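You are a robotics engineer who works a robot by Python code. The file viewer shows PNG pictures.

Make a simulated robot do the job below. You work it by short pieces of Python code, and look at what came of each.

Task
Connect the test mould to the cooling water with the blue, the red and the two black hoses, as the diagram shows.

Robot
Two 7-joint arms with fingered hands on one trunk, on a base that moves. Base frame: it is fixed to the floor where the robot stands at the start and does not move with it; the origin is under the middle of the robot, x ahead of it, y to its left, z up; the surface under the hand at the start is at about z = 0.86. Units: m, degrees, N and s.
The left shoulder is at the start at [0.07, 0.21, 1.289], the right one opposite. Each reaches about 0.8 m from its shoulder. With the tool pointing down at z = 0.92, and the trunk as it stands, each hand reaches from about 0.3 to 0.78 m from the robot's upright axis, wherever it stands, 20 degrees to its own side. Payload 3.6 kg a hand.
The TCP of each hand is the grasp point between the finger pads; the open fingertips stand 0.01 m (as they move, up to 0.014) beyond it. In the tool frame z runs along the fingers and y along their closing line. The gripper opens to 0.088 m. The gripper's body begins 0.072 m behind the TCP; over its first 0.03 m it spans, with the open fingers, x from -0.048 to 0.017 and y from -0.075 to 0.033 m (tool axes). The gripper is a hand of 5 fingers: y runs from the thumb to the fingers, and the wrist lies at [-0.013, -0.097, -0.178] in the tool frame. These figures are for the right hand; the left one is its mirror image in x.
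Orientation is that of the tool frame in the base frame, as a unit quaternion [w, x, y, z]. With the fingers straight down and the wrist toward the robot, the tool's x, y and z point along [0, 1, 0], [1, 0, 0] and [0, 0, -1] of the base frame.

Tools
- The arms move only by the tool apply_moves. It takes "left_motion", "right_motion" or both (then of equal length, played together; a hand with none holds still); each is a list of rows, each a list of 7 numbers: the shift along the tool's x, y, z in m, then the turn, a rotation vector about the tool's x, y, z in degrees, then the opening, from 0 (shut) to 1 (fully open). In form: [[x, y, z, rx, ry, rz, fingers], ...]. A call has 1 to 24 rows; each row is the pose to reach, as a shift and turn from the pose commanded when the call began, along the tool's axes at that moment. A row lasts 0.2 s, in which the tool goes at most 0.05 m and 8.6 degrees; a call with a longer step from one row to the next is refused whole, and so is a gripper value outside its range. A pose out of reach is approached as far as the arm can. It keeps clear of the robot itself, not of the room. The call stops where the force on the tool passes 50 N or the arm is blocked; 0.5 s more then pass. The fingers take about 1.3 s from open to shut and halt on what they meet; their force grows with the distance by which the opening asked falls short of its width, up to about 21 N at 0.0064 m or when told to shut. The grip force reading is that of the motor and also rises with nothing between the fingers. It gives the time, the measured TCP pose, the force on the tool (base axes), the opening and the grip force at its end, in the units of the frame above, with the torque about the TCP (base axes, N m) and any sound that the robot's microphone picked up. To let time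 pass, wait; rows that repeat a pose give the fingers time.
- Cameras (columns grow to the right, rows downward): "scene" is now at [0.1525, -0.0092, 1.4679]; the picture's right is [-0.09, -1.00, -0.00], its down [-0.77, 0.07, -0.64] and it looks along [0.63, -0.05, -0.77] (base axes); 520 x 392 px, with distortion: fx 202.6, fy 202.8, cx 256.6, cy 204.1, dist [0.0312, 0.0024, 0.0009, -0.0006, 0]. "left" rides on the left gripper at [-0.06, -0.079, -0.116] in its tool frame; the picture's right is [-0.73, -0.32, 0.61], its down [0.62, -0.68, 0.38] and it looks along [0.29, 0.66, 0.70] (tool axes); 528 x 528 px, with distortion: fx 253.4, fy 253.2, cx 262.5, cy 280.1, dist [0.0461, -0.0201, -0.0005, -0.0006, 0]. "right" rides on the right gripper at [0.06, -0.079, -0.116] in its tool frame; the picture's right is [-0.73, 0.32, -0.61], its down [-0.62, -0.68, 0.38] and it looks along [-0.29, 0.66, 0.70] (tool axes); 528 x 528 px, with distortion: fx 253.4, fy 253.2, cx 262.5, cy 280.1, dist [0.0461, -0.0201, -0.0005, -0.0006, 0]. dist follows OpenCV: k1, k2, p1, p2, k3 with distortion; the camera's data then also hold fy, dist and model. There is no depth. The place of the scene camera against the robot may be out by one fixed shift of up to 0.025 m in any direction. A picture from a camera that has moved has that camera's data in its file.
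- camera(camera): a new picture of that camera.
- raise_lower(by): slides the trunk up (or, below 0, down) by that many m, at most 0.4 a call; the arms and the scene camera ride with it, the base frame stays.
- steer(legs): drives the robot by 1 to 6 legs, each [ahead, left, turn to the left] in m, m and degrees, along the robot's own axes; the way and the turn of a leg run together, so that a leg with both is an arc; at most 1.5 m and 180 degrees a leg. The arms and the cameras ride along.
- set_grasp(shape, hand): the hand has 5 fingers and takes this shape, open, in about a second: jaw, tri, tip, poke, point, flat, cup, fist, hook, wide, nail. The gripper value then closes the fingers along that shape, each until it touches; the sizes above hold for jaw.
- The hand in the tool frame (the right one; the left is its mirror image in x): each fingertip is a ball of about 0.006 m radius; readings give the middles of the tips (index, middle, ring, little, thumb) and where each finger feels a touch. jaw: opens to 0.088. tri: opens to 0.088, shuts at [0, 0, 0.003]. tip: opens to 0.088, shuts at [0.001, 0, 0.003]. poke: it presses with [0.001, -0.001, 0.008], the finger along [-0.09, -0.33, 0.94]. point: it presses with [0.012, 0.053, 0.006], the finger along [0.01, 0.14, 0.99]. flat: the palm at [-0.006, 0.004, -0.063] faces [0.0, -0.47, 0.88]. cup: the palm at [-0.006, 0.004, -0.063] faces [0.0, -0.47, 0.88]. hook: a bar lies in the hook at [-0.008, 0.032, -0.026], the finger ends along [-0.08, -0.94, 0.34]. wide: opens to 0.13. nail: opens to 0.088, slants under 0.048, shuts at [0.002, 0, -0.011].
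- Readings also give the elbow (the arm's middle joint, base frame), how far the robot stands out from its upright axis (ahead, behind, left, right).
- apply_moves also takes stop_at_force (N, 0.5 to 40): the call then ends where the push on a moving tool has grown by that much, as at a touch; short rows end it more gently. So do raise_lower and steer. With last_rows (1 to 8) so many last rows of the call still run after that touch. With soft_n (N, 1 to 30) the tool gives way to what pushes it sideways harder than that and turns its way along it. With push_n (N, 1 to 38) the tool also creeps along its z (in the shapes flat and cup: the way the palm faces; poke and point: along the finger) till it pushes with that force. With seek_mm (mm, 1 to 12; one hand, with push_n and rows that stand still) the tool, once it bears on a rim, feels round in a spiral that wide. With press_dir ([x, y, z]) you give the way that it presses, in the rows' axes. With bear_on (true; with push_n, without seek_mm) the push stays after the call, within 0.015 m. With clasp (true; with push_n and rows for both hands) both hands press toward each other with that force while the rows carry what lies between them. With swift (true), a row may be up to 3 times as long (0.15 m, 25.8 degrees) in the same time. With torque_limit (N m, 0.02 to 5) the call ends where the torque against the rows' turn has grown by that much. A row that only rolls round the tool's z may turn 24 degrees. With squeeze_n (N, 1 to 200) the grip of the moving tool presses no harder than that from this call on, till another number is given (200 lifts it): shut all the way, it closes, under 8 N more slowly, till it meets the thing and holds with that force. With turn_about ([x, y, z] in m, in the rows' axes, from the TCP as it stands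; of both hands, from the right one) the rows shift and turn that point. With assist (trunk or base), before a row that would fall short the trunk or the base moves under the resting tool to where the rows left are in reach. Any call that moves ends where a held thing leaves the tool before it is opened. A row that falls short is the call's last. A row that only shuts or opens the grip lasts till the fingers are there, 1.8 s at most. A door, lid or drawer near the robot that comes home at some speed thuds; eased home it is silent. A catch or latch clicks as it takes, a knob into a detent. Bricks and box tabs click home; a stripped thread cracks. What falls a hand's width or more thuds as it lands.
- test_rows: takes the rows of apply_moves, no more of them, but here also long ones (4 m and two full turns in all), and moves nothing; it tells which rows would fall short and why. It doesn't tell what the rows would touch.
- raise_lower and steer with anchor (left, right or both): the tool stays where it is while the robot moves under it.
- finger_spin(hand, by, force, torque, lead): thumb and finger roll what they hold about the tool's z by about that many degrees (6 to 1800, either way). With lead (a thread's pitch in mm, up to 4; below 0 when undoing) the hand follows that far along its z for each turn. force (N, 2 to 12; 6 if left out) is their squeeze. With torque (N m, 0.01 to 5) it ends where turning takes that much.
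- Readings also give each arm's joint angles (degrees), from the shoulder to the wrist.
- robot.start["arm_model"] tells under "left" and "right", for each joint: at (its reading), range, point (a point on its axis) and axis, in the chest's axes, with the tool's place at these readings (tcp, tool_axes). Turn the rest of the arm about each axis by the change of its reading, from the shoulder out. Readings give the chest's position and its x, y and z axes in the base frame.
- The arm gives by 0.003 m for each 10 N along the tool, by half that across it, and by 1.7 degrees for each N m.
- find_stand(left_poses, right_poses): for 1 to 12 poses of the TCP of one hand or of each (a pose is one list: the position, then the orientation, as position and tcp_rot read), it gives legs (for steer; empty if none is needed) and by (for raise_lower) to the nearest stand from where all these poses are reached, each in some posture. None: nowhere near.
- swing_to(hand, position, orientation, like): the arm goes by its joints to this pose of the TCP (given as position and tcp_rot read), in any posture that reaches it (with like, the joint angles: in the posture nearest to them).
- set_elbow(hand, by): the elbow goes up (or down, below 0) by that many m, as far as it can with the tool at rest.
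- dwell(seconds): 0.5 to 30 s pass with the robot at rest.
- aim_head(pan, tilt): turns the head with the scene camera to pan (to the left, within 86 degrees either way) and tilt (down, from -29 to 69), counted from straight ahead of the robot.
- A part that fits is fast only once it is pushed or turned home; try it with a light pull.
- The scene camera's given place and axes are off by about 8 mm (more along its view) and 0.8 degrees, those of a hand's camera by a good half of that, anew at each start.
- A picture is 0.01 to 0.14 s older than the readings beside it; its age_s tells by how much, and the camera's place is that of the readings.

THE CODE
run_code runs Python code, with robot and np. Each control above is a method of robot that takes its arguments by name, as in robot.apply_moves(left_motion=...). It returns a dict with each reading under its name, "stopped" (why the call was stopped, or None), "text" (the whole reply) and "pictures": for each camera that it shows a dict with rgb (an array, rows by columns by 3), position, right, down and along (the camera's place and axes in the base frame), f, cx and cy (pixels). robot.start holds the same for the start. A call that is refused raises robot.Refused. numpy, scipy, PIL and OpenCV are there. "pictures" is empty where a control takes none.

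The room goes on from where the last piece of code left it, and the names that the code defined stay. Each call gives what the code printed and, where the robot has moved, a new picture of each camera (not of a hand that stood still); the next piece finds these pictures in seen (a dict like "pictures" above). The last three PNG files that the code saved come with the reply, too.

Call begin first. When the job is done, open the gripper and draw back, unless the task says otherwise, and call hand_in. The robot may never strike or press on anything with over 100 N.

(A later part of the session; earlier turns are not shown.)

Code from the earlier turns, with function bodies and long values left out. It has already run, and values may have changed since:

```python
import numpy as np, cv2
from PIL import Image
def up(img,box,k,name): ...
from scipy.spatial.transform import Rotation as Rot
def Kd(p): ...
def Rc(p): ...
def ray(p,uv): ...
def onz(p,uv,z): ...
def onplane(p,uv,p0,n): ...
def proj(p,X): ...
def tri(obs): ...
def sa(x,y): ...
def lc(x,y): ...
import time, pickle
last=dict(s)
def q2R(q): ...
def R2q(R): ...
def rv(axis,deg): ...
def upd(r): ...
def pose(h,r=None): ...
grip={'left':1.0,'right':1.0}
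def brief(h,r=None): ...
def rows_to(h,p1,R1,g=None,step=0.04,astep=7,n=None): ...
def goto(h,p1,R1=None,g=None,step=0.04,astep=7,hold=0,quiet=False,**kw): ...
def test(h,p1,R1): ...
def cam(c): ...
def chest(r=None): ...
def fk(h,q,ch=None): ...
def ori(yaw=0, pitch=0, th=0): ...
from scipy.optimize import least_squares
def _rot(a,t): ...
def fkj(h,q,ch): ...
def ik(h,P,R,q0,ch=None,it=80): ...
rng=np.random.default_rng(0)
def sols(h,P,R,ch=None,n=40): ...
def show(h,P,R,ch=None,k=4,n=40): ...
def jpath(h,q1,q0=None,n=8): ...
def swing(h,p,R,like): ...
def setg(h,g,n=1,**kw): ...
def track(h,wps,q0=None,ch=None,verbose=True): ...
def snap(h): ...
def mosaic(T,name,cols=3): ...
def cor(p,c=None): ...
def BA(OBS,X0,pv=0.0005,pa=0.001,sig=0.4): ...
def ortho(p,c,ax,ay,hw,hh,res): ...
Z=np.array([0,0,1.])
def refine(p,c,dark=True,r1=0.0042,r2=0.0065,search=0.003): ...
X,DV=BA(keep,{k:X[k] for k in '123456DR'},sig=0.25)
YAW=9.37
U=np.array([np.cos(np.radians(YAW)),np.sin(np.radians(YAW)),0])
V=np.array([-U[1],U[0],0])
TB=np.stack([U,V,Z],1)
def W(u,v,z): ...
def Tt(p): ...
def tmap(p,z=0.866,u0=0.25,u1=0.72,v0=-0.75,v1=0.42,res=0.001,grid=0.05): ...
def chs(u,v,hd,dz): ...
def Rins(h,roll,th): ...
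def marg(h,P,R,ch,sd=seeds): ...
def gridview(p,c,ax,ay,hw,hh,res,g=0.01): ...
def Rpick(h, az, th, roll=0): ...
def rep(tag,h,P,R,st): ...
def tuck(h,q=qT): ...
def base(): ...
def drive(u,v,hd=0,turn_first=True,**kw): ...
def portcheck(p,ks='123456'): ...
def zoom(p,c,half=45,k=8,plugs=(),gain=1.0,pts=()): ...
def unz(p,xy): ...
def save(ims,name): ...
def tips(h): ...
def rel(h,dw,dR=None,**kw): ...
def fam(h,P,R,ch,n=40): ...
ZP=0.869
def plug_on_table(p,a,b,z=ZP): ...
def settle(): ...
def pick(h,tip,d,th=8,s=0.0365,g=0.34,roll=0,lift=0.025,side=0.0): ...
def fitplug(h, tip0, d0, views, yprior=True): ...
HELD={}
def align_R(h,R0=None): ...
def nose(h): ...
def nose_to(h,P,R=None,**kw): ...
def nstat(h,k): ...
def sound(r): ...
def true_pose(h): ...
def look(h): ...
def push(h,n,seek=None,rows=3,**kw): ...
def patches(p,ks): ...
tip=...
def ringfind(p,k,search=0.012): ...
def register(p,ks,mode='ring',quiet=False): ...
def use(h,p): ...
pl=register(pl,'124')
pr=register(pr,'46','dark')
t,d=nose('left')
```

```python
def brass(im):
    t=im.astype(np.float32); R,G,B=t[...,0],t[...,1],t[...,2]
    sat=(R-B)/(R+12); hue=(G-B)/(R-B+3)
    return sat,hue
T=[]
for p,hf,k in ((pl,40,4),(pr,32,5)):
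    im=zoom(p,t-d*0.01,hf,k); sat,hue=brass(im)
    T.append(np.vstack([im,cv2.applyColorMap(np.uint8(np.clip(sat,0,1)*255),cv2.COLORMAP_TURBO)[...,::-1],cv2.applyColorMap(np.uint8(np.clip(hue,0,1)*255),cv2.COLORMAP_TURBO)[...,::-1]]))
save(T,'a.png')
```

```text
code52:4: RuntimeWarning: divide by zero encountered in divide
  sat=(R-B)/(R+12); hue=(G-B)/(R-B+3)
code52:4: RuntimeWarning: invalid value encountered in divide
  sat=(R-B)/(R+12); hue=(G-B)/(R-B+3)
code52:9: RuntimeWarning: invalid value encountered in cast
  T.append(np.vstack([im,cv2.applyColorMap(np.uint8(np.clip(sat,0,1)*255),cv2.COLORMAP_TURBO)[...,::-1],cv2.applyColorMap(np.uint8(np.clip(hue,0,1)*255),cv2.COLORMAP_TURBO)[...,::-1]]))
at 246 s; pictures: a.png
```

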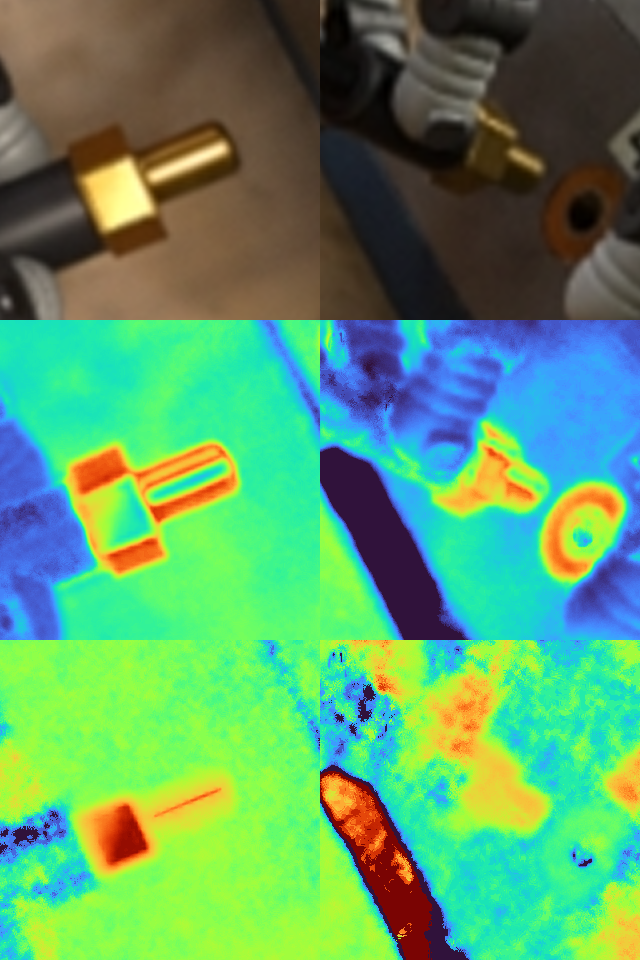

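```python
from scipy.optimize import minimize
from scipy.ndimage import map_coordinates
ANG=np.linspace(0,2*np.pi,20,endpoint=False); CA,SA=np.cos(ANG)[:,None],np.sin(ANG)[:,None]
def fproj(p,P):
    Xc=(P-p['position'])@p['_R']; d=p['dist']; x=Xc[:,0]/Xc[:,2];y=Xc[:,1]/Xc[:,2];r2=x*x+y*y;k=1+d[0]*r2+d[1]*r2*r2
    return np.stack([p['f']*(x*k+2*d[2]*x*y+d[3]*(r2+2*x*x))+p['cx'],p['fy']*(y*k+d[2]*(r2+2*y*y)+2*d[3]*x*y)+p['cy']],1)
def prep(p):
    p['_R']=Rc(p); t=p['rgb'].astype(np.float32); s_=(t[...,0]-t[...,2])/(t[...,0]+12)
    s_=s_*np.clip(((t[...,1]-t[...,2])/(np.abs(t[...,0]-t[...,2])+3))/0.3,0,1)
    p['_s']=cv2.GaussianBlur(np.clip(s_,0,0.8),(0,0),0.6)
def hull(p,tip,d,circ):
    a=np.cross(d,tip-p['position']);a/=np.linalg.norm(a);b=np.cross(d,a)
    P=np.vstack([tip-d*s_+r*(CA*a+SA*b) for s_,r in circ]); return cv2.convexHull(fproj(p,P).astype(np.float32))[:,0].astype(float)
def contour(H,n):
    E=np.roll(H,-1,0)-H; Ls=np.linalg.norm(E,axis=1); cs=np.r_[0,np.cumsum(Ls)]; t=(np.arange(n)+.5)/n*cs[-1]; i=np.searchsorted(cs,t)-1
    P=H[i]+E[i]*((t-cs[i])/Ls[i])[:,None]; N=np.stack([E[i,1],-E[i,0]],1)/Ls[i][:,None]
    if np.mean(np.sum((P-H.mean(0))*N,1))<0: N=-N
    return P,N
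def sdist(H,P):
    E=np.roll(H,-1,0)-H; Ls=np.linalg.norm(E,axis=1)+1e-9; N=np.stack([E[:,1],-E[:,0]],1)/Ls[:,None]
    if np.mean(np.sum((H-H.mean(0))*N,1))<0: N=-N
    return np.max(np.einsum('pkj,kj->pk',P[:,None]-H[None],N),1)
def vscore(p,tip,d,rh,e=1.2):
    Hn=hull(p,tip,d,[(0,0.003),(0.0012,0.0041),(0.0145,0.0041)]);Hh=hull(p,tip,d,[(0.014,rh),(0.0225,rh)]);Hs=hull(p,tip,d,[(0.0225,0.0078),(0.046,0.0078)])
    sc=0
    for H,oth,w,n in ((Hn,[Hh],1.0,70),(Hh,[Hn,Hs],0.6,70)):
        P,N=contour(H,n); wt=np.ones(n)
        for o in oth: wt*=np.clip(sdist(o,P)/1.5,0,1)
        f=lambda Q:map_coordinates(p['_s'],[Q[:,1],Q[:,0]],order=1,mode='nearest')
        sc+=w*np.sum(wt*(f(P-N*e)-f(P+N*e)))/(wt.sum()+5)
    return sc
def autofit(h,views,tip0=None,d0=None,spread=0.002,n=60):
    if tip0 is None: tip0,d0=nose(h)
    for p in views: prep(p)
    tp,tR=pose(h); a=np.cross(d0,Z);a/=np.linalg.norm(a);b=np.cross(d0,a); ft=np.array(last[h+'_fingertips']); ym=((ft[0,1]+ft[1,1])/2+ft[4,1])/2
    def un(x):
        d=d0+(x[3]*a+x[4]*b)*0.03; return tip0+x[:3]*0.001,d/np.linalg.norm(d)
    def f(x,e):
        tip,d=un(x); c=tR.T@(tip-d*0.036-tp)
        pen=0.004*((c[1]-ym)/0.0012)**2+0.004*((c[2]-0.0035)/0.003)**2+0.004*((tR.T@d)[1]/0.12)**2+0.002*np.sum(x[5:]**2)
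        return pen-sum(vscore(p,tip,d,0.0088+0.0004*x[5+i],e) for i,p in enumerate(views))
    st=[np.zeros(5+len(views))]+[np.r_[rng.normal(0,spread*1000,3),rng.normal(0,2,2),np.zeros(len(views))] for _ in range(n*5)]
    st.sort(key=lambda x:f(x,2.5)); best=None
    for x in st[:3]:
        for e in (2.5,1.2):
            x=minimize(f,x,args=(e,),method='Nelder-Mead',options=dict(initial_simplex=np.vstack([x,x+np.eye(len(x))*0.8]),xatol=0.03,fatol=1e-4,maxfev=500)).x
        v=f(x,1.2)
        if best is None or v<best[0]: best=(v,x)
    tip,d=un(best[1]); HELD[h]=(tR.T@(tip-tp),tR.T@d)
    print('fit',[round(vscore(p,tip,d,0.0088+0.0004*best[1][5+i]),2) for i,p in enumerate(views)],'tip tool',np.round(HELD[h][0]*1000,1),'dir tool',np.round(HELD[h][1],3))
    return tip,d
t0=time.time(); t,d=autofit('left',[pl,pr]); print(time.time()-t0); nstat('left','4')
save([zoom(pl,t-d*0.015,30,8,[(t,d)],1.3,pts=[X['4']]),zoom(pr,t-d*0.005,24,10,[(t,d)],1.7,pts=[X['4']])],'a.png')
```

```text
fit [np.float64(0.35), np.float64(0.28)] tip tool [-35.2  -6.2  13.8] dir tool [-0.952 -0.121  0.28 ]
1.9719045162200928
nose-port mm [-22.   -1.3   3.2] dir [ 0.9972 -0.0385  0.0637] F [ 0.7 -0.6 -0.2] w 0.0095 stop None
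at 246 s; pictures: a.png
```

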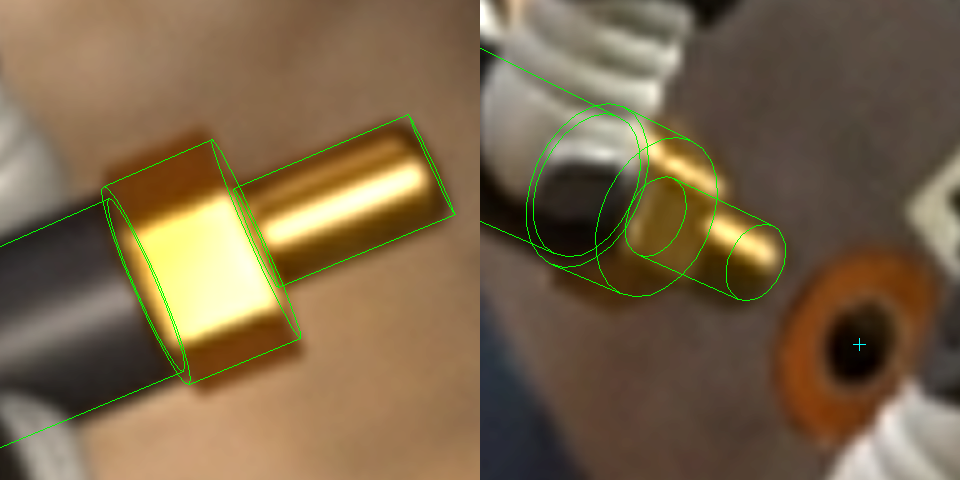

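```python
OTH={'left':'right','right':'left'}
def measure(h,k,own,oth,quiet=False):
    o=OTH[h]; po=look(o); ph=true_pose(h)
    if own: ph=register(ph,own,quiet=quiet)
    if oth: po=register(po,oth,'dark',quiet=quiet)
    use(h,ph); t,d=autofit(h,[ph,po]); nstat(h,k); return ph,po,t,d
def showm(m,k,name='a.png'):
    ph,po,t,d=m; save([zoom(ph,t-d*0.012,30,7,[(t,d)],1.3,pts=[X[k]]),zoom(po,t-d*0.005,26,8,[(t,d)],1.7,pts=[X[k]])],name)
def shift(h,dv,step=0.004,**kw):
    # pure relative move, table axes
    R=pose(h)[1]; dt=R.T@TB@np.array(dv,float); n=int(max(1,min(24,np.ceil(np.linalg.norm(dt)/step))))
    return upd(robot.apply_moves(**{h+'_motion':[[*map(float,dt*i/n),0,0,0,grip[h]] for i in range(1,n+1)]},**kw))
R0=pose('left')[1]; R1=align_R('left'); Rh=Rot.from_rotvec(Rot.from_matrix(R1@R0.T).as_rotvec()*0.6).as_matrix()@R0
nose_to('left',X['4']-U*0.014,R=Rh,step=0.005,quiet=True)
for i in range(3):
    m=measure('left','4','12','46'); e=Tt(m[2]-X['4'])
    if np.hypot(e[1],e[2])<0.0004: break
    shift('left',[0,-e[1],-e[2]])
showm(m,'4')
```

```text
reg left [-1.  -0.6 -0. ] res px [ 0.1 -0.  -0.1  0.1]
reg right [0.  0.4 1.2] res px [ 0.1 -0.1 -0.   0. ]
fit [np.float64(0.34), np.float64(0.14)] tip tool [-34.8  -2.5  16.9] dir tool [-0.919 -0.001  0.393]
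nose-port mm [-13.5   0.3  -4.8] dir [ 0.9898  0.0156 -0.1413] F [ 0.8  1.2 -0.4] w 0.0094 stop None
reg left [-1.2  0.6 -0.2] res px [-0.2  0.1  0.1 -0.1]
reg right [-0.2  0.3  1.2] res px [ 0.1 -0.2 -0.   0.1]
fit [np.float64(0.33), np.float64(0.12)] tip tool [-35.   -2.   17.6] dir tool [-0.924 -0.004  0.381]
nose-port mm [-13.4   1.2  -0.8] dir [ 0.9913  0.0189 -0.13  ] F [ 0.1 -0.3 -0.2] w 0.0098 stop None
reg left [-1.3  0.7 -0.1] res px [-0.2  0.1  0.1 -0.1]
reg right [-0.2  0.3  1.1] res px [-0.  -0.1  0.  -0. ]
fit [np.float64(0.33), np.float64(0.13)] tip tool [-34.9  -1.9  17.6] dir tool [-0.924 -0.001  0.382]
nose-port mm [-13.7   1.2  -0.9] dir [ 0.9911  0.0205 -0.1318] F [ 0.1 -0.6  0. ] w 0.0098 stop None
at 250 s; pictures: scene, left, a.png
```

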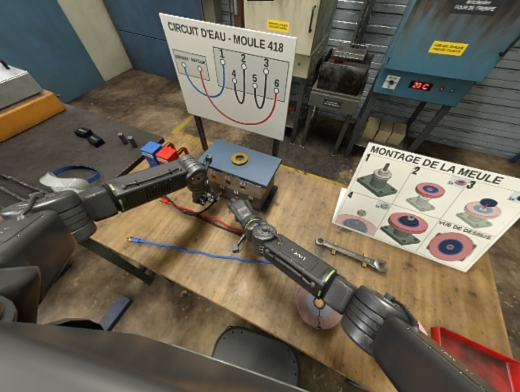

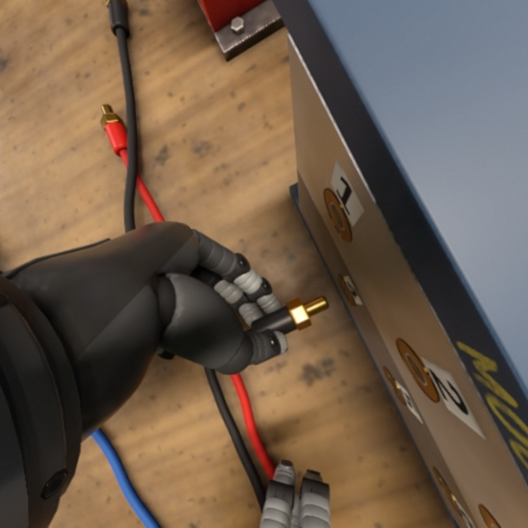

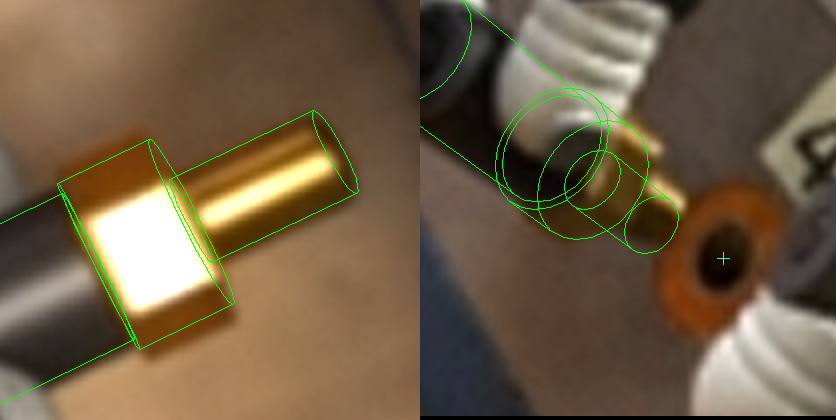

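```python
shift('left',[0.007,-0.001,0.0]); 
def poke(h,k,dist=0.018,f=2.5,dv=(0,0)):
    r=shift(h,[dist,dv[0],dv[1]],step=0.001,stop_at_force=f); ph=true_pose(h); t,d=nose(h)
    e=Tt(t-X[k])*1000; print('poke',np.round(e,1),'F',np.round(Tt(r[h+'_force']),1),bool(r['stopped']),sound(r)); return e
pr0=register(look('right'),'6','dark')
e=poke('left','4')
pr=register(look('right'),'6','dark')
save([zoom(p,X['4']-U*0.008,22,14,[],1.9,pts=[X['4']]) for p in (pr0,pr)],'a.png')
```

```text
reg right [0.2 0.4 1. ] res px [ 0.  -0.1]
poke [ 0.8 -3.1  1.4] F [-2.4  0.5 -0.5] True []
reg right [0.2 0.2 1. ] res px [ 0.  -0.1]
at 255 s; pictures: scene, left, a.png
```

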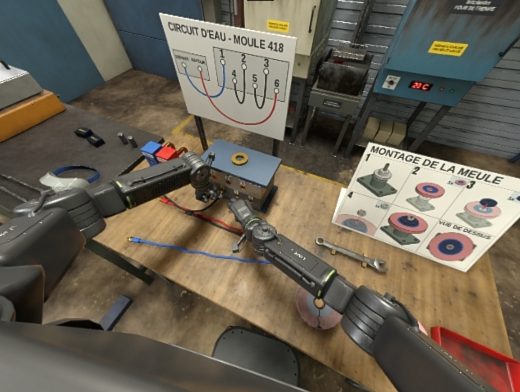

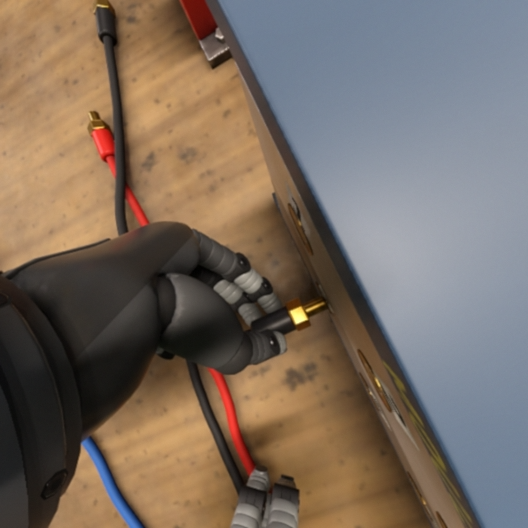

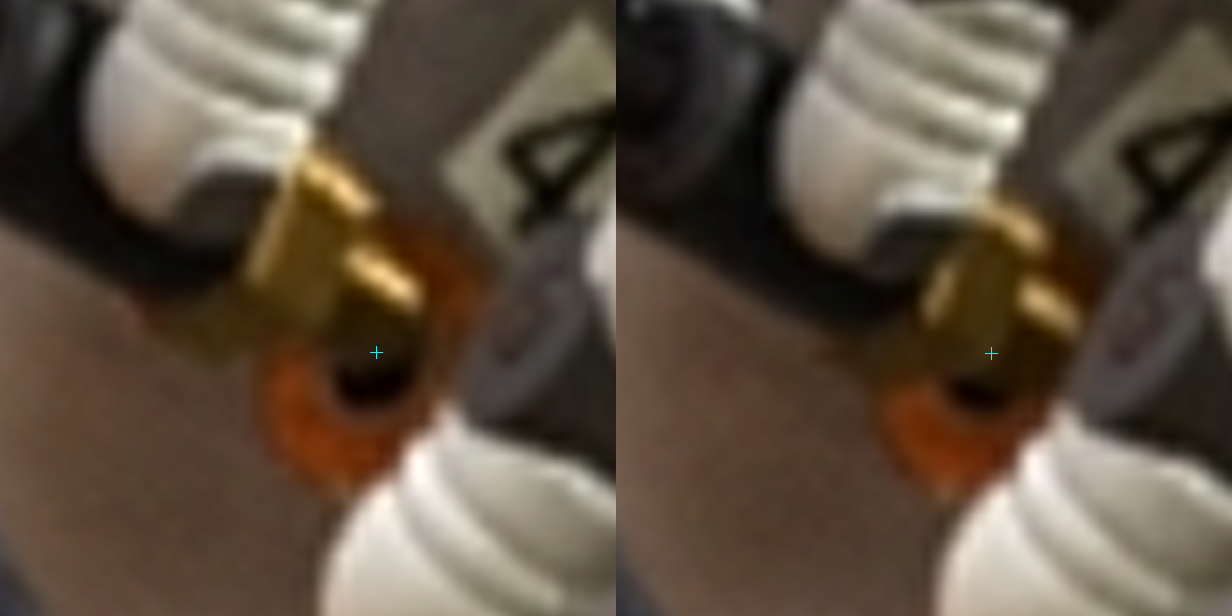

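```python
shift('left',[-0.004,0.003,-0.002])
goto('right',W(0.585,-0.185,0.925),ori(YAW+52,35,0),quiet=True)
HUE0={'right':0.47,'left':0.47}
def prep(p):
    p['_R']=Rc(p); t=cv2.GaussianBlur(p['rgb'].astype(np.float32),(0,0),0.5); s_=(t[...,0]-t[...,2])/(t[...,0]+12); hue=(t[...,1]-t[...,2])/(np.abs(t[...,0]-t[...,2])+3)
    s_=np.clip(s_,0,0.8)*(np.clip((hue-HUE0[p['cam']])/0.15,0,1) if p.get('side') else np.clip(hue/0.3,0,1))
    p['_s']=cv2.GaussianBlur(s_,(0,0),0.4)
def measure(h,k,own,oth,quiet=False):
    o=OTH[h]; po=look(o); ph=true_pose(h)
    if own: ph=register(ph,own,quiet=quiet)
    if oth: po=register(po,oth,'dark',quiet=quiet)
    po['side']=True
    use(h,ph); t,d=autofit(h,[ph,po]); nstat(h,k); return ph,po,t,d
m=measure('left','4','12','56'); showm(m,'4')
po=dict(m[1]); po['rgb']=np.uint8(np.dstack([po['_s']*300]*3).clip(0,255)); save([zoom(po,m[2]-m[3]*0.005,26,8)]+patches(m[0],'12'),'b.png')
```

```text
reg left [-1.1  0.7  0.4] res px [-0. -0. -0.  0.]
reg right [-0.6  1.2  0. ] res px [ 1.7 -5.4 -5.9  0.4]
fit [np.float64(0.34), np.float64(0.21)] tip tool [-35.2  -2.   16.8] dir tool [-0.941 -0.021  0.339]
nose-port mm [-3.4  0.9  0.9] dir [ 0.9961  0.0307 -0.0832] F [-0.2 -0.3 -0.7] w 0.0097 stop None
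at 257 s; pictures: scene, right, left, a.png, b.png
```

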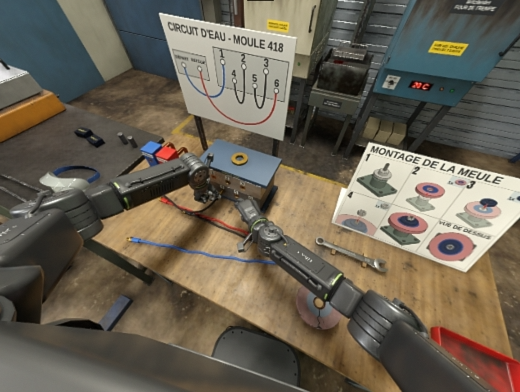

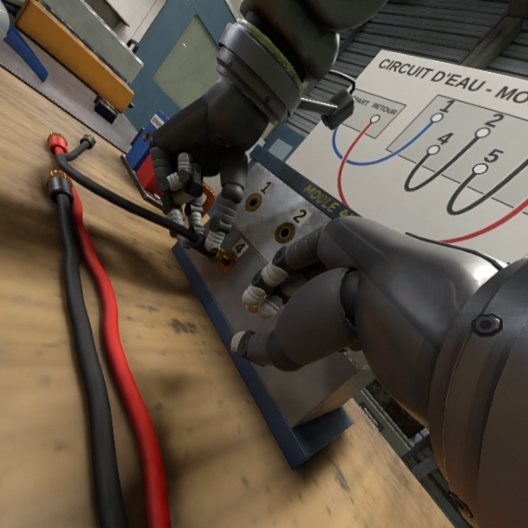

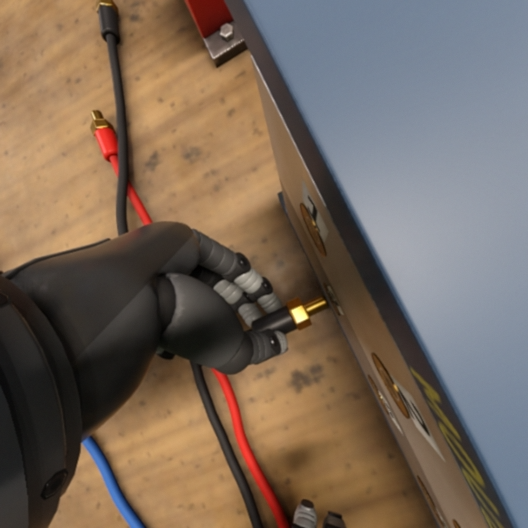

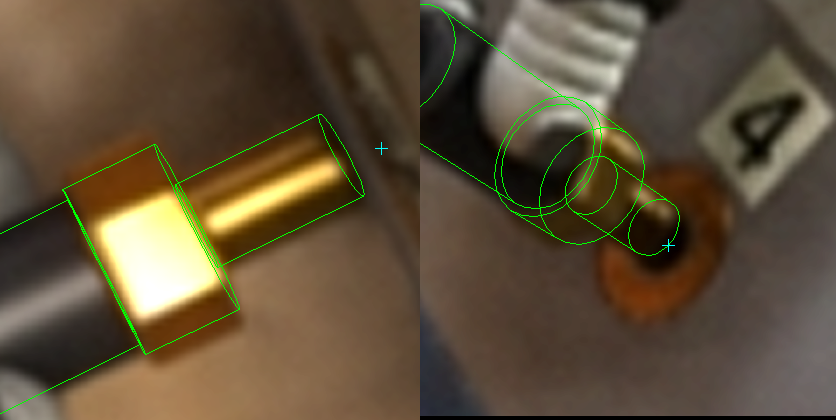

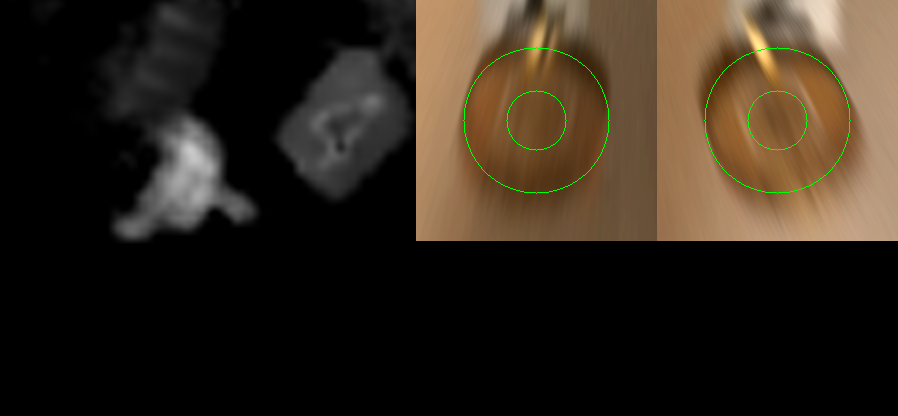

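```python
shift('left',[0,-0.0005,-0.0008])
e=poke('left','4')
if e[0]<3:
    t0=last['t']; r=push('left',2.5,seek=3); print([l for l in r['text'].split('\n') if 'touch:' in l and 'since' in l or 'mean' in l],r['t']-t0,sound(r)); true_pose('left'); nstat('left','4')
pr=register(look('right'),'12','dark'); pl=true_pose('left'); t,d=nose('left')
save([zoom(pl,t-d*0.012,30,7,[(t,d)],1.3,pts=[X['4']]),zoom(pr,X['4']-U*0.008,22,10,[],1.9,pts=[X['4']])],'a.png')
```

```text
poke [ 3.  -0.  -0.8] F [-1.2  1.1  0.1] True []
reg right [-0.   0.2  0.1] res px [ 0.1  0.1 -0.1 -0.1]
at 260 s; pictures: scene, left, a.png
```

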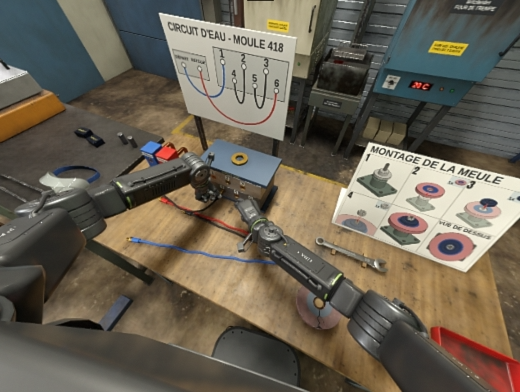

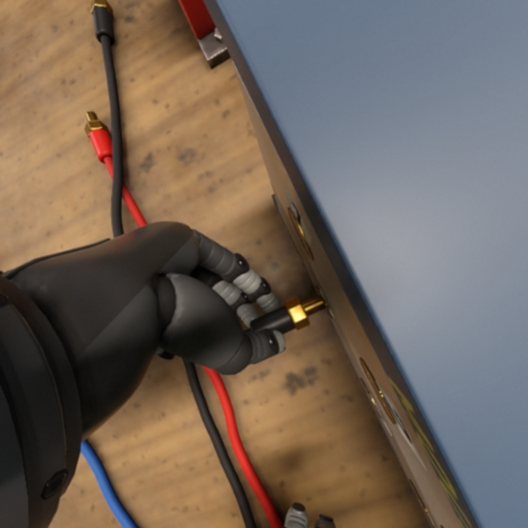

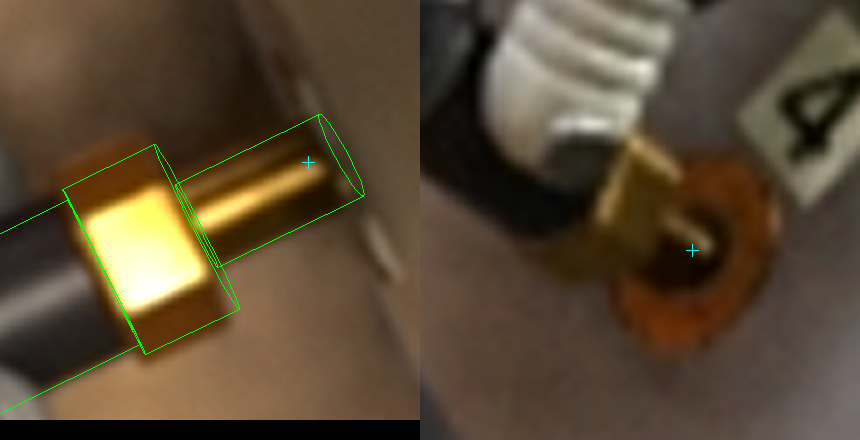

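```python
e=poke('left','4',0.012,7)
pr=register(look('right'),'12','dark'); pl=true_pose('left'); t,d=nose('left'); print(last['left_touch'])
save([zoom(pl,t-d*0.02,36,6,[(t,d)],1.3,pts=[X['4']]),zoom(pr,X['4']-U*0.008,22,10,[],1.9,pts=[X['4']])],'a.png')
```

```text
poke [10.6  1.3 -1.2] F [-3.2 -0.1  0.1] True []
reg right [-0.   0.2  0.1] res px [-0.1  0.2  0.1 -0.3]
[[-0.0075, 0.0055, 0.0042], [0.0093, 0.0081, 0.0021], None, None, [0.0008, -0.0083, 0.0028]]
at 264 s; pictures: scene, left, a.png
```

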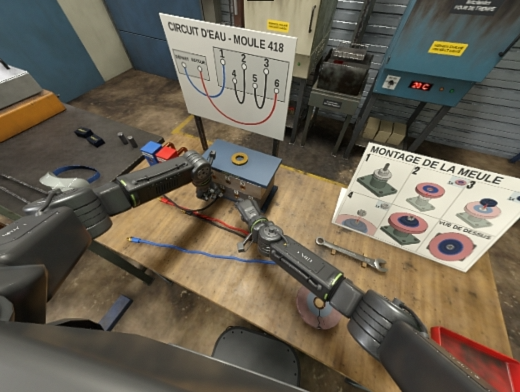

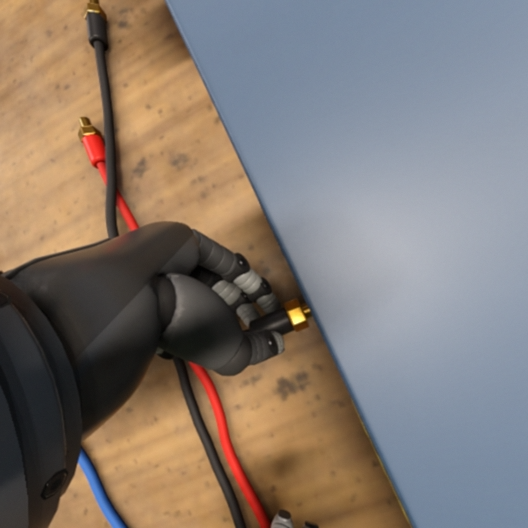

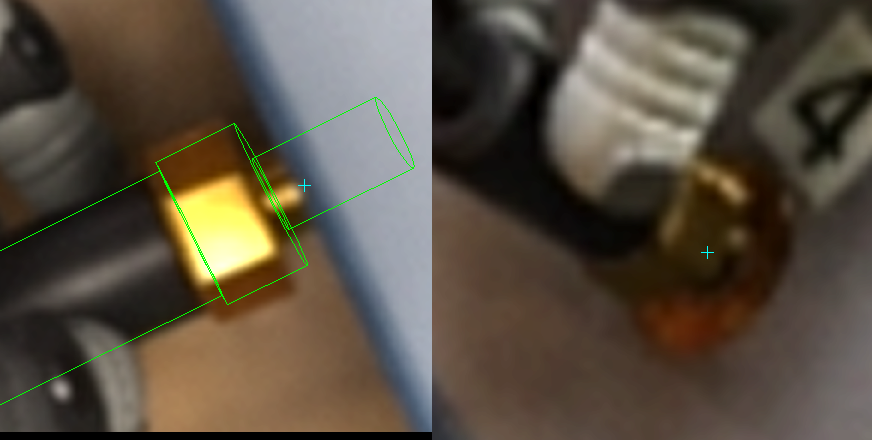

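```python
setg('left',0,2,squeeze_n=200)
r=shift('left',[0.012,0,0],step=0.001,stop_at_force=14); print(r['text'])
pr=register(look('right'),'12','dark'); pl=true_pose('left'); t,d=nose('left'); nstat('left','4')
save([zoom(pl,t-d*0.02,36,6,[(t,d)],1.3,pts=[X['4']]),zoom(pr,X['4']-U*0.008,22,10,[(X['4']+U*0.014,U)],1.9,pts=[X['4']])],'a.png')
```

```text
t: 267.7
left_position: [0.6297, 0.0331, 0.9165]
left_tcp_rot: [0.147, -0.164, 0.937, -0.272]
left_force: [-17.4, -1.8, 1.5]
left_ft_torque: [0.0, -0.01, -0.06]
left_grip_width: 0.01
left_grip_force: 21.1
left_shape: tri
left_fingertips: [[-0.0054, 0.0079, 0.0035], [0.0087, 0.0113, 0.0036], [0.021, -0.0043, -0.0553], [0.0318, -0.0038, -0.0594], [0.0026, -0.0123, 0.002]]
left_touch: [[-0.004, 0.0062, 0.0025], [0.0094, 0.0072, 0.0019], -, -, [0.003, -0.0085, 0.0018]]
left_joint angles: [45.8, 39.4, -62.3, 68.8, 52.4, -67.5, 121.7]
left_elbow: [0.2995, 0.0351, 1.1994]
right_position: [0.6064, -0.0873, 0.9268]
right_tcp_rot: [0.072, 0.235, 0.924, 0.293]
right_force: [0.2, -0.6, -0.7]
right_ft_torque: [0.01, 0.01, 0.0]
right_grip_width: 0.0161
right_grip_force: 0.0
right_shape: tri
right_fingertips: [[0.0071, 0.0151, 0.0043], [-0.0071, 0.0151, 0.0033], [-0.0211, -0.0054, -0.046], [-0.031, -0.0075, -0.0516], [0.0003, -0.0154, 0.0028]]
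right_joint angles: [30.8, 2.6, -70.7, 65.9, -42.0, -17.5, 77.7]
right_elbow: [0.4651, -0.5218, 1.1091]
left joints allow a turn about the tool's z of: [130.0, -40.0]
trunk travel left (down, up): [-0.903, 0.037]
robot x, y, heading: [0.1769, -0.4151, 19.4]
stands out: [0.621, 0.267, 0.461, 0.271]
chest position: [0.1769, -0.4138, 1.3663]
chest axes: [[0.9439, 0.3302, 0.0007], [-0.3302, 0.9439, -0.0018], [-0.0013, 0.0014, 1.0]]
head pan, tilt: [15.0, 54.9]
stops so far: 1
reg right [-0.1  0.1 -0.7] res px [-2.3  1.   0.4 -0.4]
nose-port mm [16.   2.4  0.1] dir [ 0.9958  0.0313 -0.0857] F [-17.7   1.3   0.8] w 0.01 stop None
at 268 s; pictures: scene, left, a.png
```

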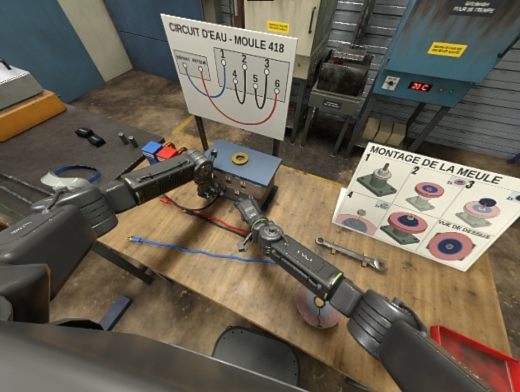

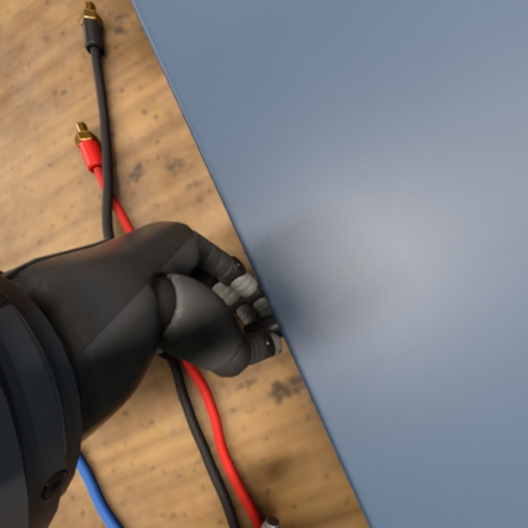

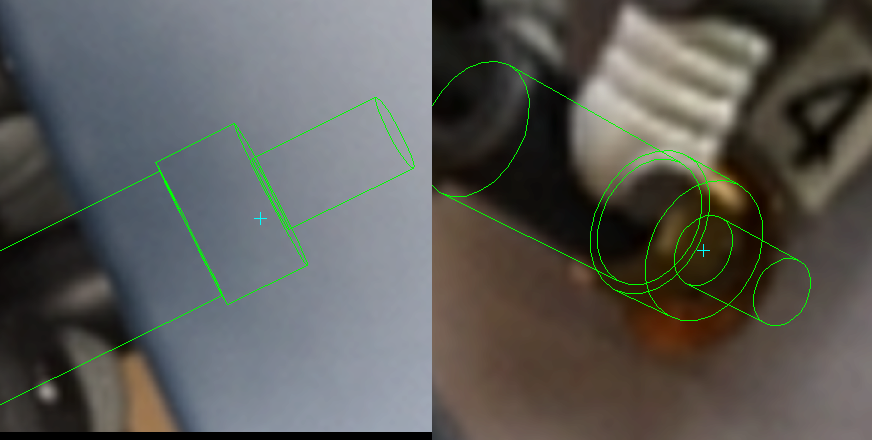

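```python
r=shift('left',[0.009,0,0],step=0.001,stop_at_force=10); print([l for l in r['text'].split('\n') if not l.startswith(('right','chest','left_j','left_e'))])
pr=register(look('right'),'2','dark'); pl=true_pose('left'); t,d=nose('left'); nstat('left','4')
save([zoom(pl,t-d*0.035,36,6,[(t,d)],1.3,pts=[X['4']]),zoom(pr,X['4']-U*0.008,22,10,[],1.9,pts=[X['4']])],'a.png')
```

```text
['t: 270.6', 'left_position: [0.6439, 0.0359, 0.9201]', 'left_tcp_rot: [0.15, -0.165, 0.937, -0.269]', 'left_force: [-10.5, 6.2, 5.9]', 'left_ft_torque: [0.01, 0.03, -0.05]', 'left_grip_width: 0.0092', 'left_grip_force: 5.2', 'left_shape: tri', 'left_fingertips: [[-0.0065, 0.0061, 0.0018], [0.0083, 0.0102, 0.0029], [0.0211, -0.005, -0.0522], [0.0304, -0.0052, -0.0582], [0.0018, -0.0068, 0.0007]]', 'left_touch: [[-0.0066, 0.004, 0.006], [0.0111, 0.007, 0.0059], -, -, [0.0002, -0.0044, 0.0036]]', "left joints allow a turn about the tool's z of: [130.0, -40.0]", 'trunk travel left (down, up): [-0.903, 0.037]', 'robot x, y, heading: [0.177, -0.415, 19.4]', 'stands out: [0.633, 0.267, 0.454, 0.27]', 'head pan, tilt: [15.0, 54.9]', 'heard: snap', 'stops so far: 1']
reg right [-0.1  0.1  0.1] res px [ 0. -0.]
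nose-port mm [29.6  4.9  2.4] dir [ 0.996   0.0354 -0.0822] F [-9.9  7.1  6.5] w 0.0113 stop None
at 271 s; pictures: scene, left, a.png
```

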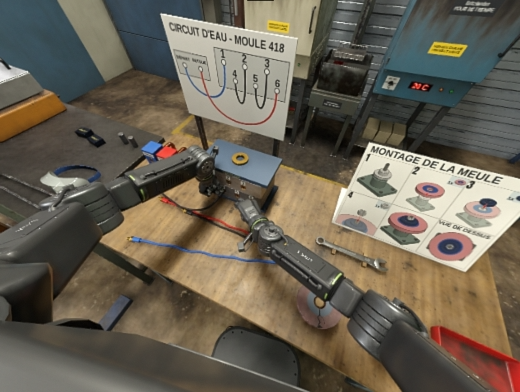

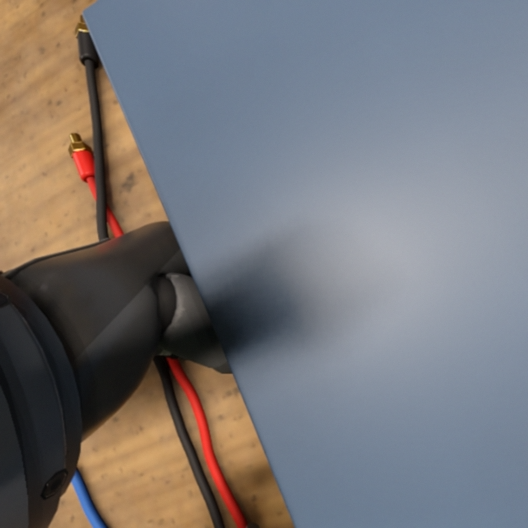

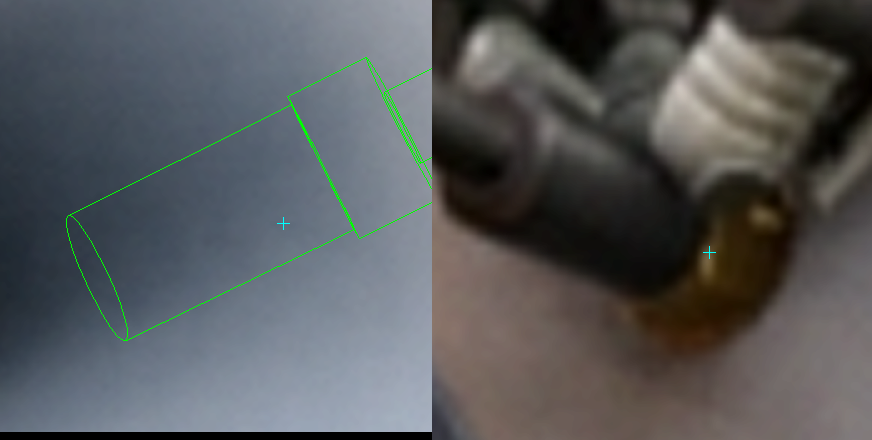

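```python
grip['left']=0.3
r=shift('left',[-0.004,0,0.001]); r=setg('left',0.3,2); print(r['left_force'],r.get('left_touch'),sound(r))
r=shift('left',[-0.03,0.012,0.02],step=0.006,stop_at_force=6); print(r['left_force'],r['stopped'],sound(r))
pr=register(look('right'),'2','dark'); pl=true_pose('left')
save([zoom(pl,X['4']-U*0.015,36,7,[(X['4']+U*0.014,U)],1.3),zoom(pr,X['4']-U*0.012,25,10,[(X['4']+U*0.014,U)],1.9)],'a.png')
```

```text
[0.2, 0.5, -0.1] None []
[0.0, 0.0, 0.3] None []
reg right [ 0.2 -0.2 -0.1] res px [0. 0.]
at 276 s; pictures: scene, left, a.png
```

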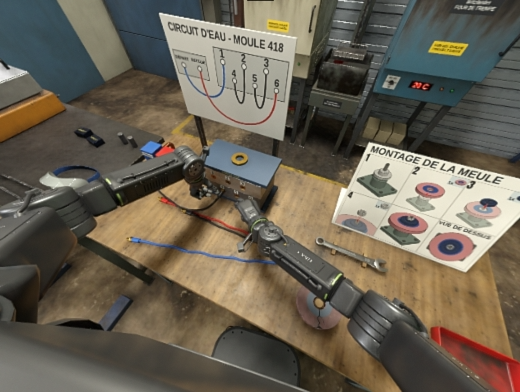

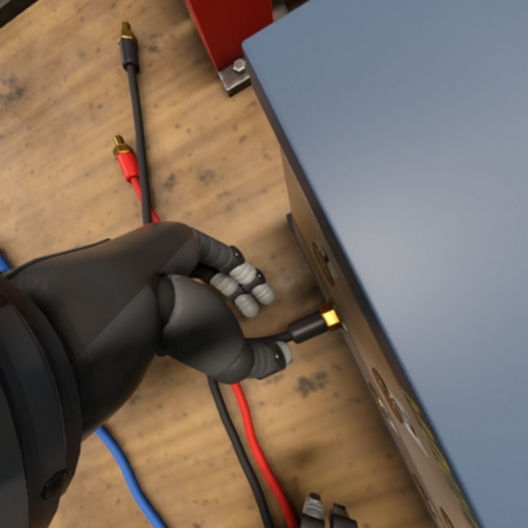

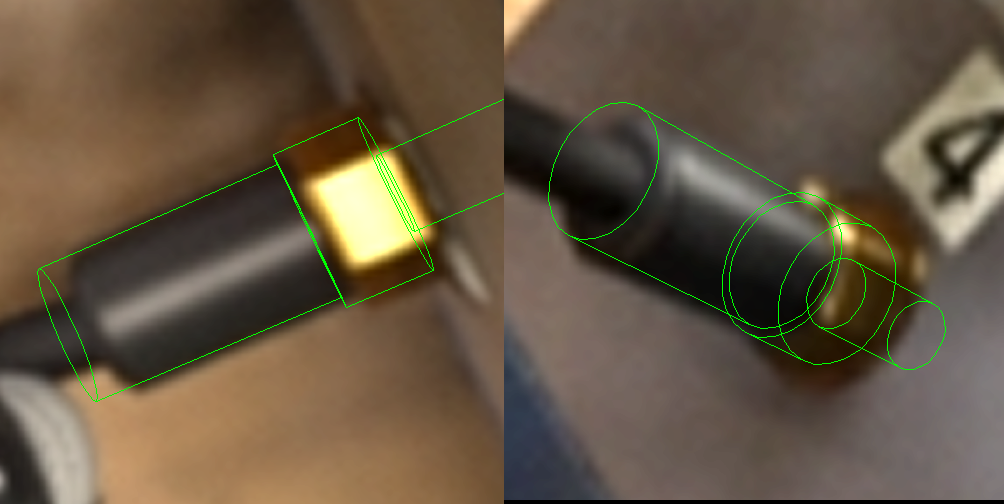

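```python
def pulltest(h,k,R,f=4):
    P=X[k]-U*0.020-R@np.array([0,-0.001,0.001])
    goto(h,P-R[:,2]*0.025,R,g=0.3,step=0.01,quiet=True); settle(); true_pose(h)
    r=goto(h,P,R,step=0.003,stop_at_force=4,quiet=True)
    r=setg(h,0,3,squeeze_n=10); p0=true_pose(h)['tool'][0]; print('grip',r[h+'_grip_width'],np.round(Tt(r[h+'_force']),1))
    r=shift(h,[-0.006,0,0],step=0.0005,stop_at_force=f); p1=true_pose(h)['tool'][0]
    print('pull',np.round(Tt(r[h+'_force']),1),np.round(Tt(p1-p0)*1000,1),r['stopped'],sound(r))
    shift(h,Tt(p0-p1)*[1,0,0]); release(h)
def release(h,g=0.28):
    r=setg(h,g,2); R=pose(h)[1]
    r=shift(h,Tt(-R[:,2]*0.025)+[-0.012,0,0.004],step=0.006,stop_at_force=6); print('released',r['stopped'],sound(r))
pulltest('left','4',Rins('left',33,15))
pr=register(look('right'),'2','dark'); pl=true_pose('left')
save([zoom(pl,X['4']-U*0.015,36,6,[(X['4']+U*0.014,U)],1.3),zoom(pr,X['4']-U*0.012,25,8,[(X['4']+U*0.014,U)],1.9)],'a.png')
```

```text
grip 0.0123 [ 0.5 -1.   0.2]
pull [ 3.1 -0.3 -0.5] [-1.6 -1.2 -0.1] stopped in row 8 (left hand): the force on the tool changed by as much as was asked; the commanded pose now lies on the row's line, as far along as the tool got []
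released None []
reg right [ 0.1 -0.1 -0.1] res px [-0.  0.]
at 288 s; pictures: scene, left, a.png
```

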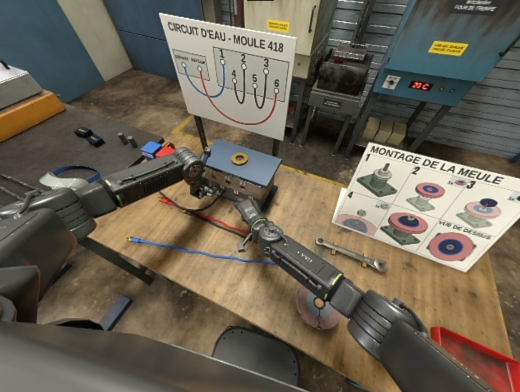

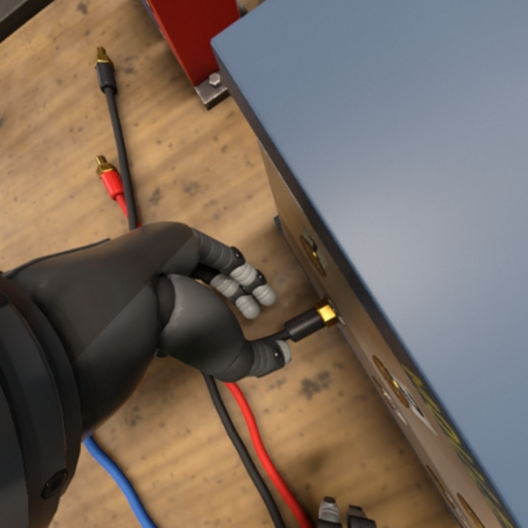

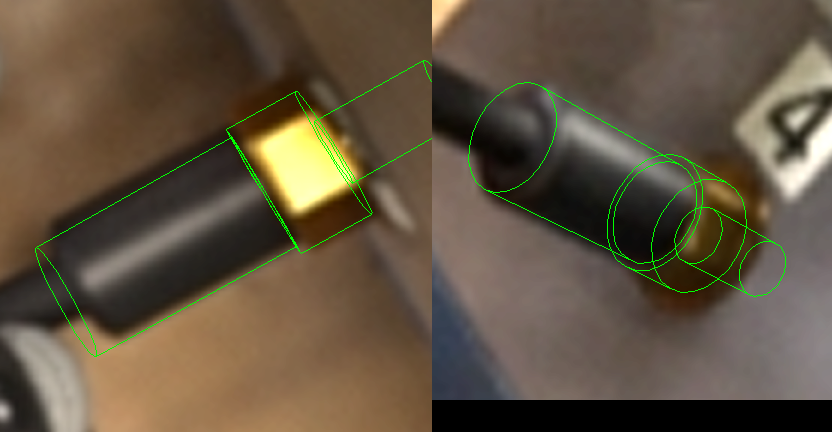

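```python
goto('left',W(0.54,-0.06,1.03),Rpick('left',-30,10,25),quiet=True)
goto('left',W(0.50,-0.10,1.10),Rpick('left',-80,10,10),quiet=True)
goto('right',W(0.53,-0.36,1.03),ori(YAW+55,25,0),quiet=True); pr=look('right')
goto('right',W(0.52,-0.62,1.13),ori(YAW+35,20,0))
upd(robot.aim_head(pan=15,tilt=58)); settle()
def scene_reg(ks='1236'):
    c=cor(cam('scene')); c['cam']='scene'
    uv=[];pts=[]
    for k in ks:
        cc,sc=ringfind(c,k,0.02); uv.append(proj(c,cc)); pts.append(X[k])
    e=np.median(np.array(uv)-proj(c,pts),0); c['cx']+=e[0]; c['cy']+=e[1]; return c
c=scene_reg(); Image.fromarray(np.vstack([tmap(c,v0=-0.65),tmap(pr,v0=-0.65,u0=0.4)])).save('a.png')
```

```text
right p [ 0.6063 -0.4622  1.1006] F [-0.4, 0.0, 0.5] T [0.02, 0.01, -0.01] w 0.0161 gf 0.1 q [43.6, 83.5, -79.0, 143.9, 0.9, -35.1, 71.5] stop None
  !! err 0.0716 5.0 None
at 299 s; pictures: scene, right, left, a.png
```

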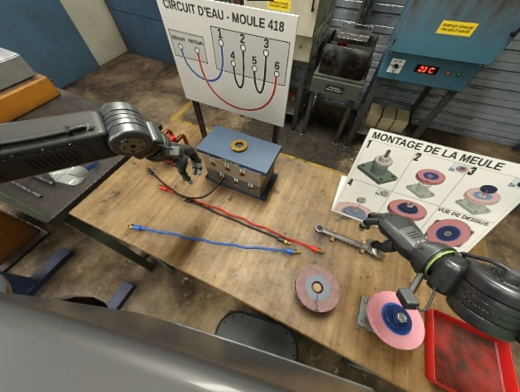

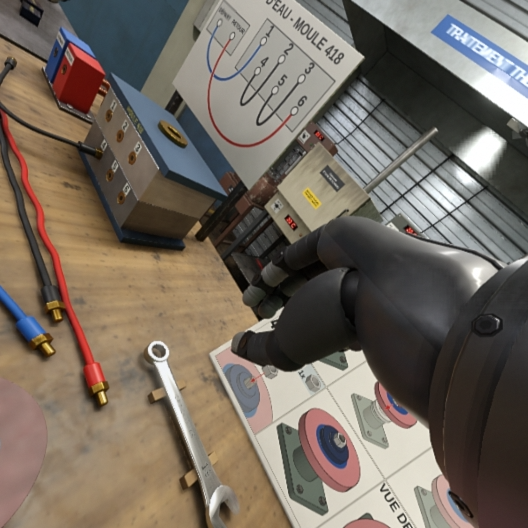

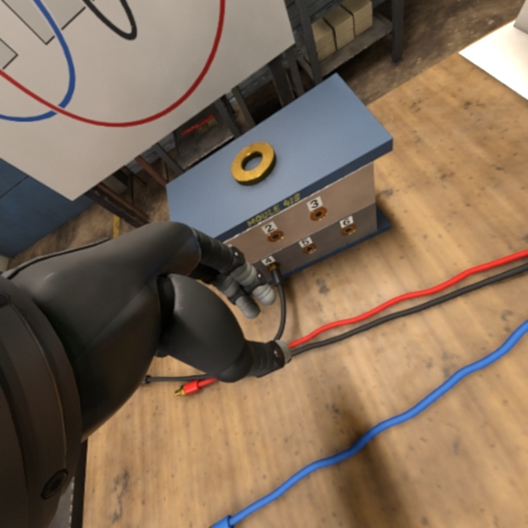

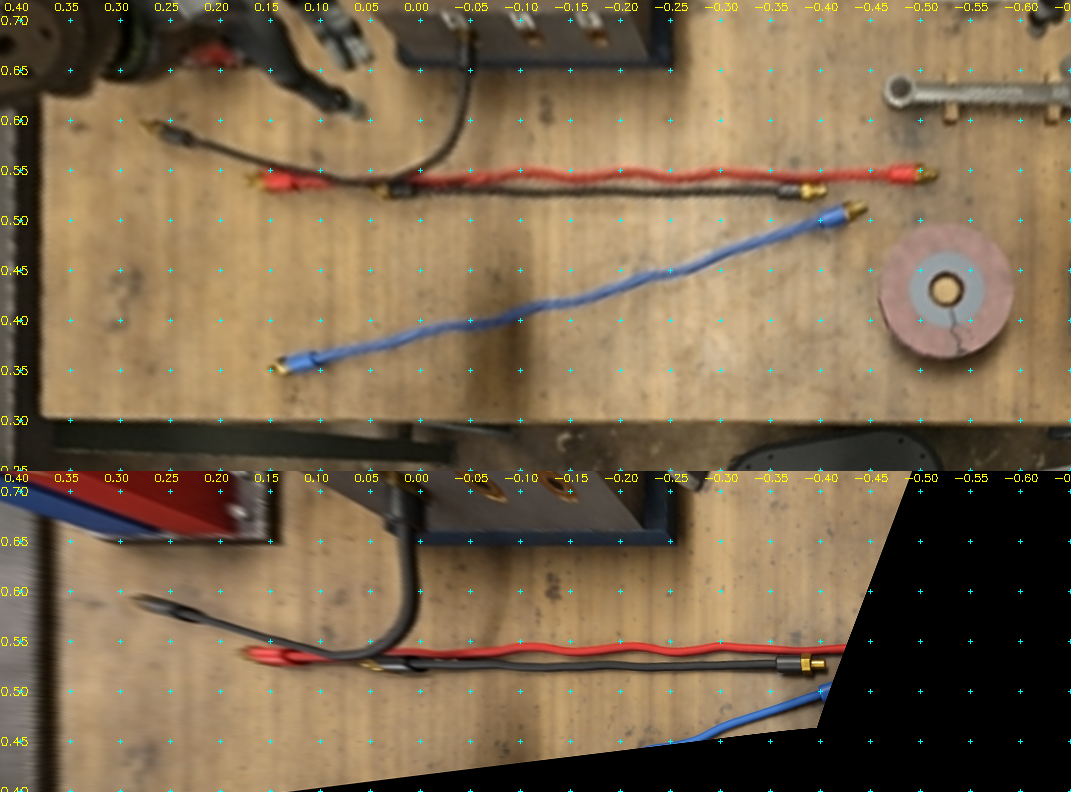

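```python
drive(0.11,-0.54,10)
print(Tt(pose('right')[0]))
goto('left',W(0.53,-0.36,1.04),Rpick('left',-90,8),quiet=True)
goto('left',W(0.54,-0.455,0.915),Rpick('left',-90,8),g=0.32)
p=look('left')
def tablefit(p,tip0,az0,spread=0.004):
    prep(p)
    def un(x):
        az=np.radians(az0+x[2]*2); return tip0+U*x[0]*0.001+V*x[1]*0.001,U*np.cos(az)+V*np.sin(az)
    f=lambda x,e:-vscore(p,*un(x),0.0088,e)
    st=[np.r_[rng.normal(0,spread*1000,2),rng.normal(0,3)] for _ in range(500)]; st.sort(key=lambda x:f(x,2)); best=None
    for x in st[:4]:
        for e in (2,1.2): x=minimize(f,x,args=(e,),method='Nelder-Mead',options=dict(initial_simplex=np.vstack([x,x+np.eye(3)*0.8]),xatol=0.03,fatol=1e-4)).x
        if best is None or f(x,1.2)<best[0]: best=(f(x,1.2),x)
    tip,d=un(best[1]); print('table plug',Tt(tip),'az',round(az0+best[1][2]*2,1),'score',round(-best[0],2)); return tip,d
tip,d=tablefit(p,W(0.546,-0.517,ZP),-90)
save([zoom(p,tip-d*0.02,45,5,[(tip,d)])],'a.png')
```

```text
base [ 0.1134 -0.5409 10.03  ] None elbows [ 0.1793 -0.0211  1.3165] [ 0.3137 -1.0252  1.3266]
[ 0.5252 -0.6585  1.1011]
  !! err 0.0039 0.3 None
left p [ 0.607  -0.3614  0.9135] F [0.7, -0.4, -0.1] T [0.01, -0.02, 0.02] w 0.0279 gf 0.0 q [35.9, 28.5, -79.1, 102.4, 8.2, -62.4, 74.7] stop None
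table plug [ 0.5428 -0.5173  0.869 ] az -88.5 score 0.32
at 305 s; pictures: scene, right, left, a.png
```

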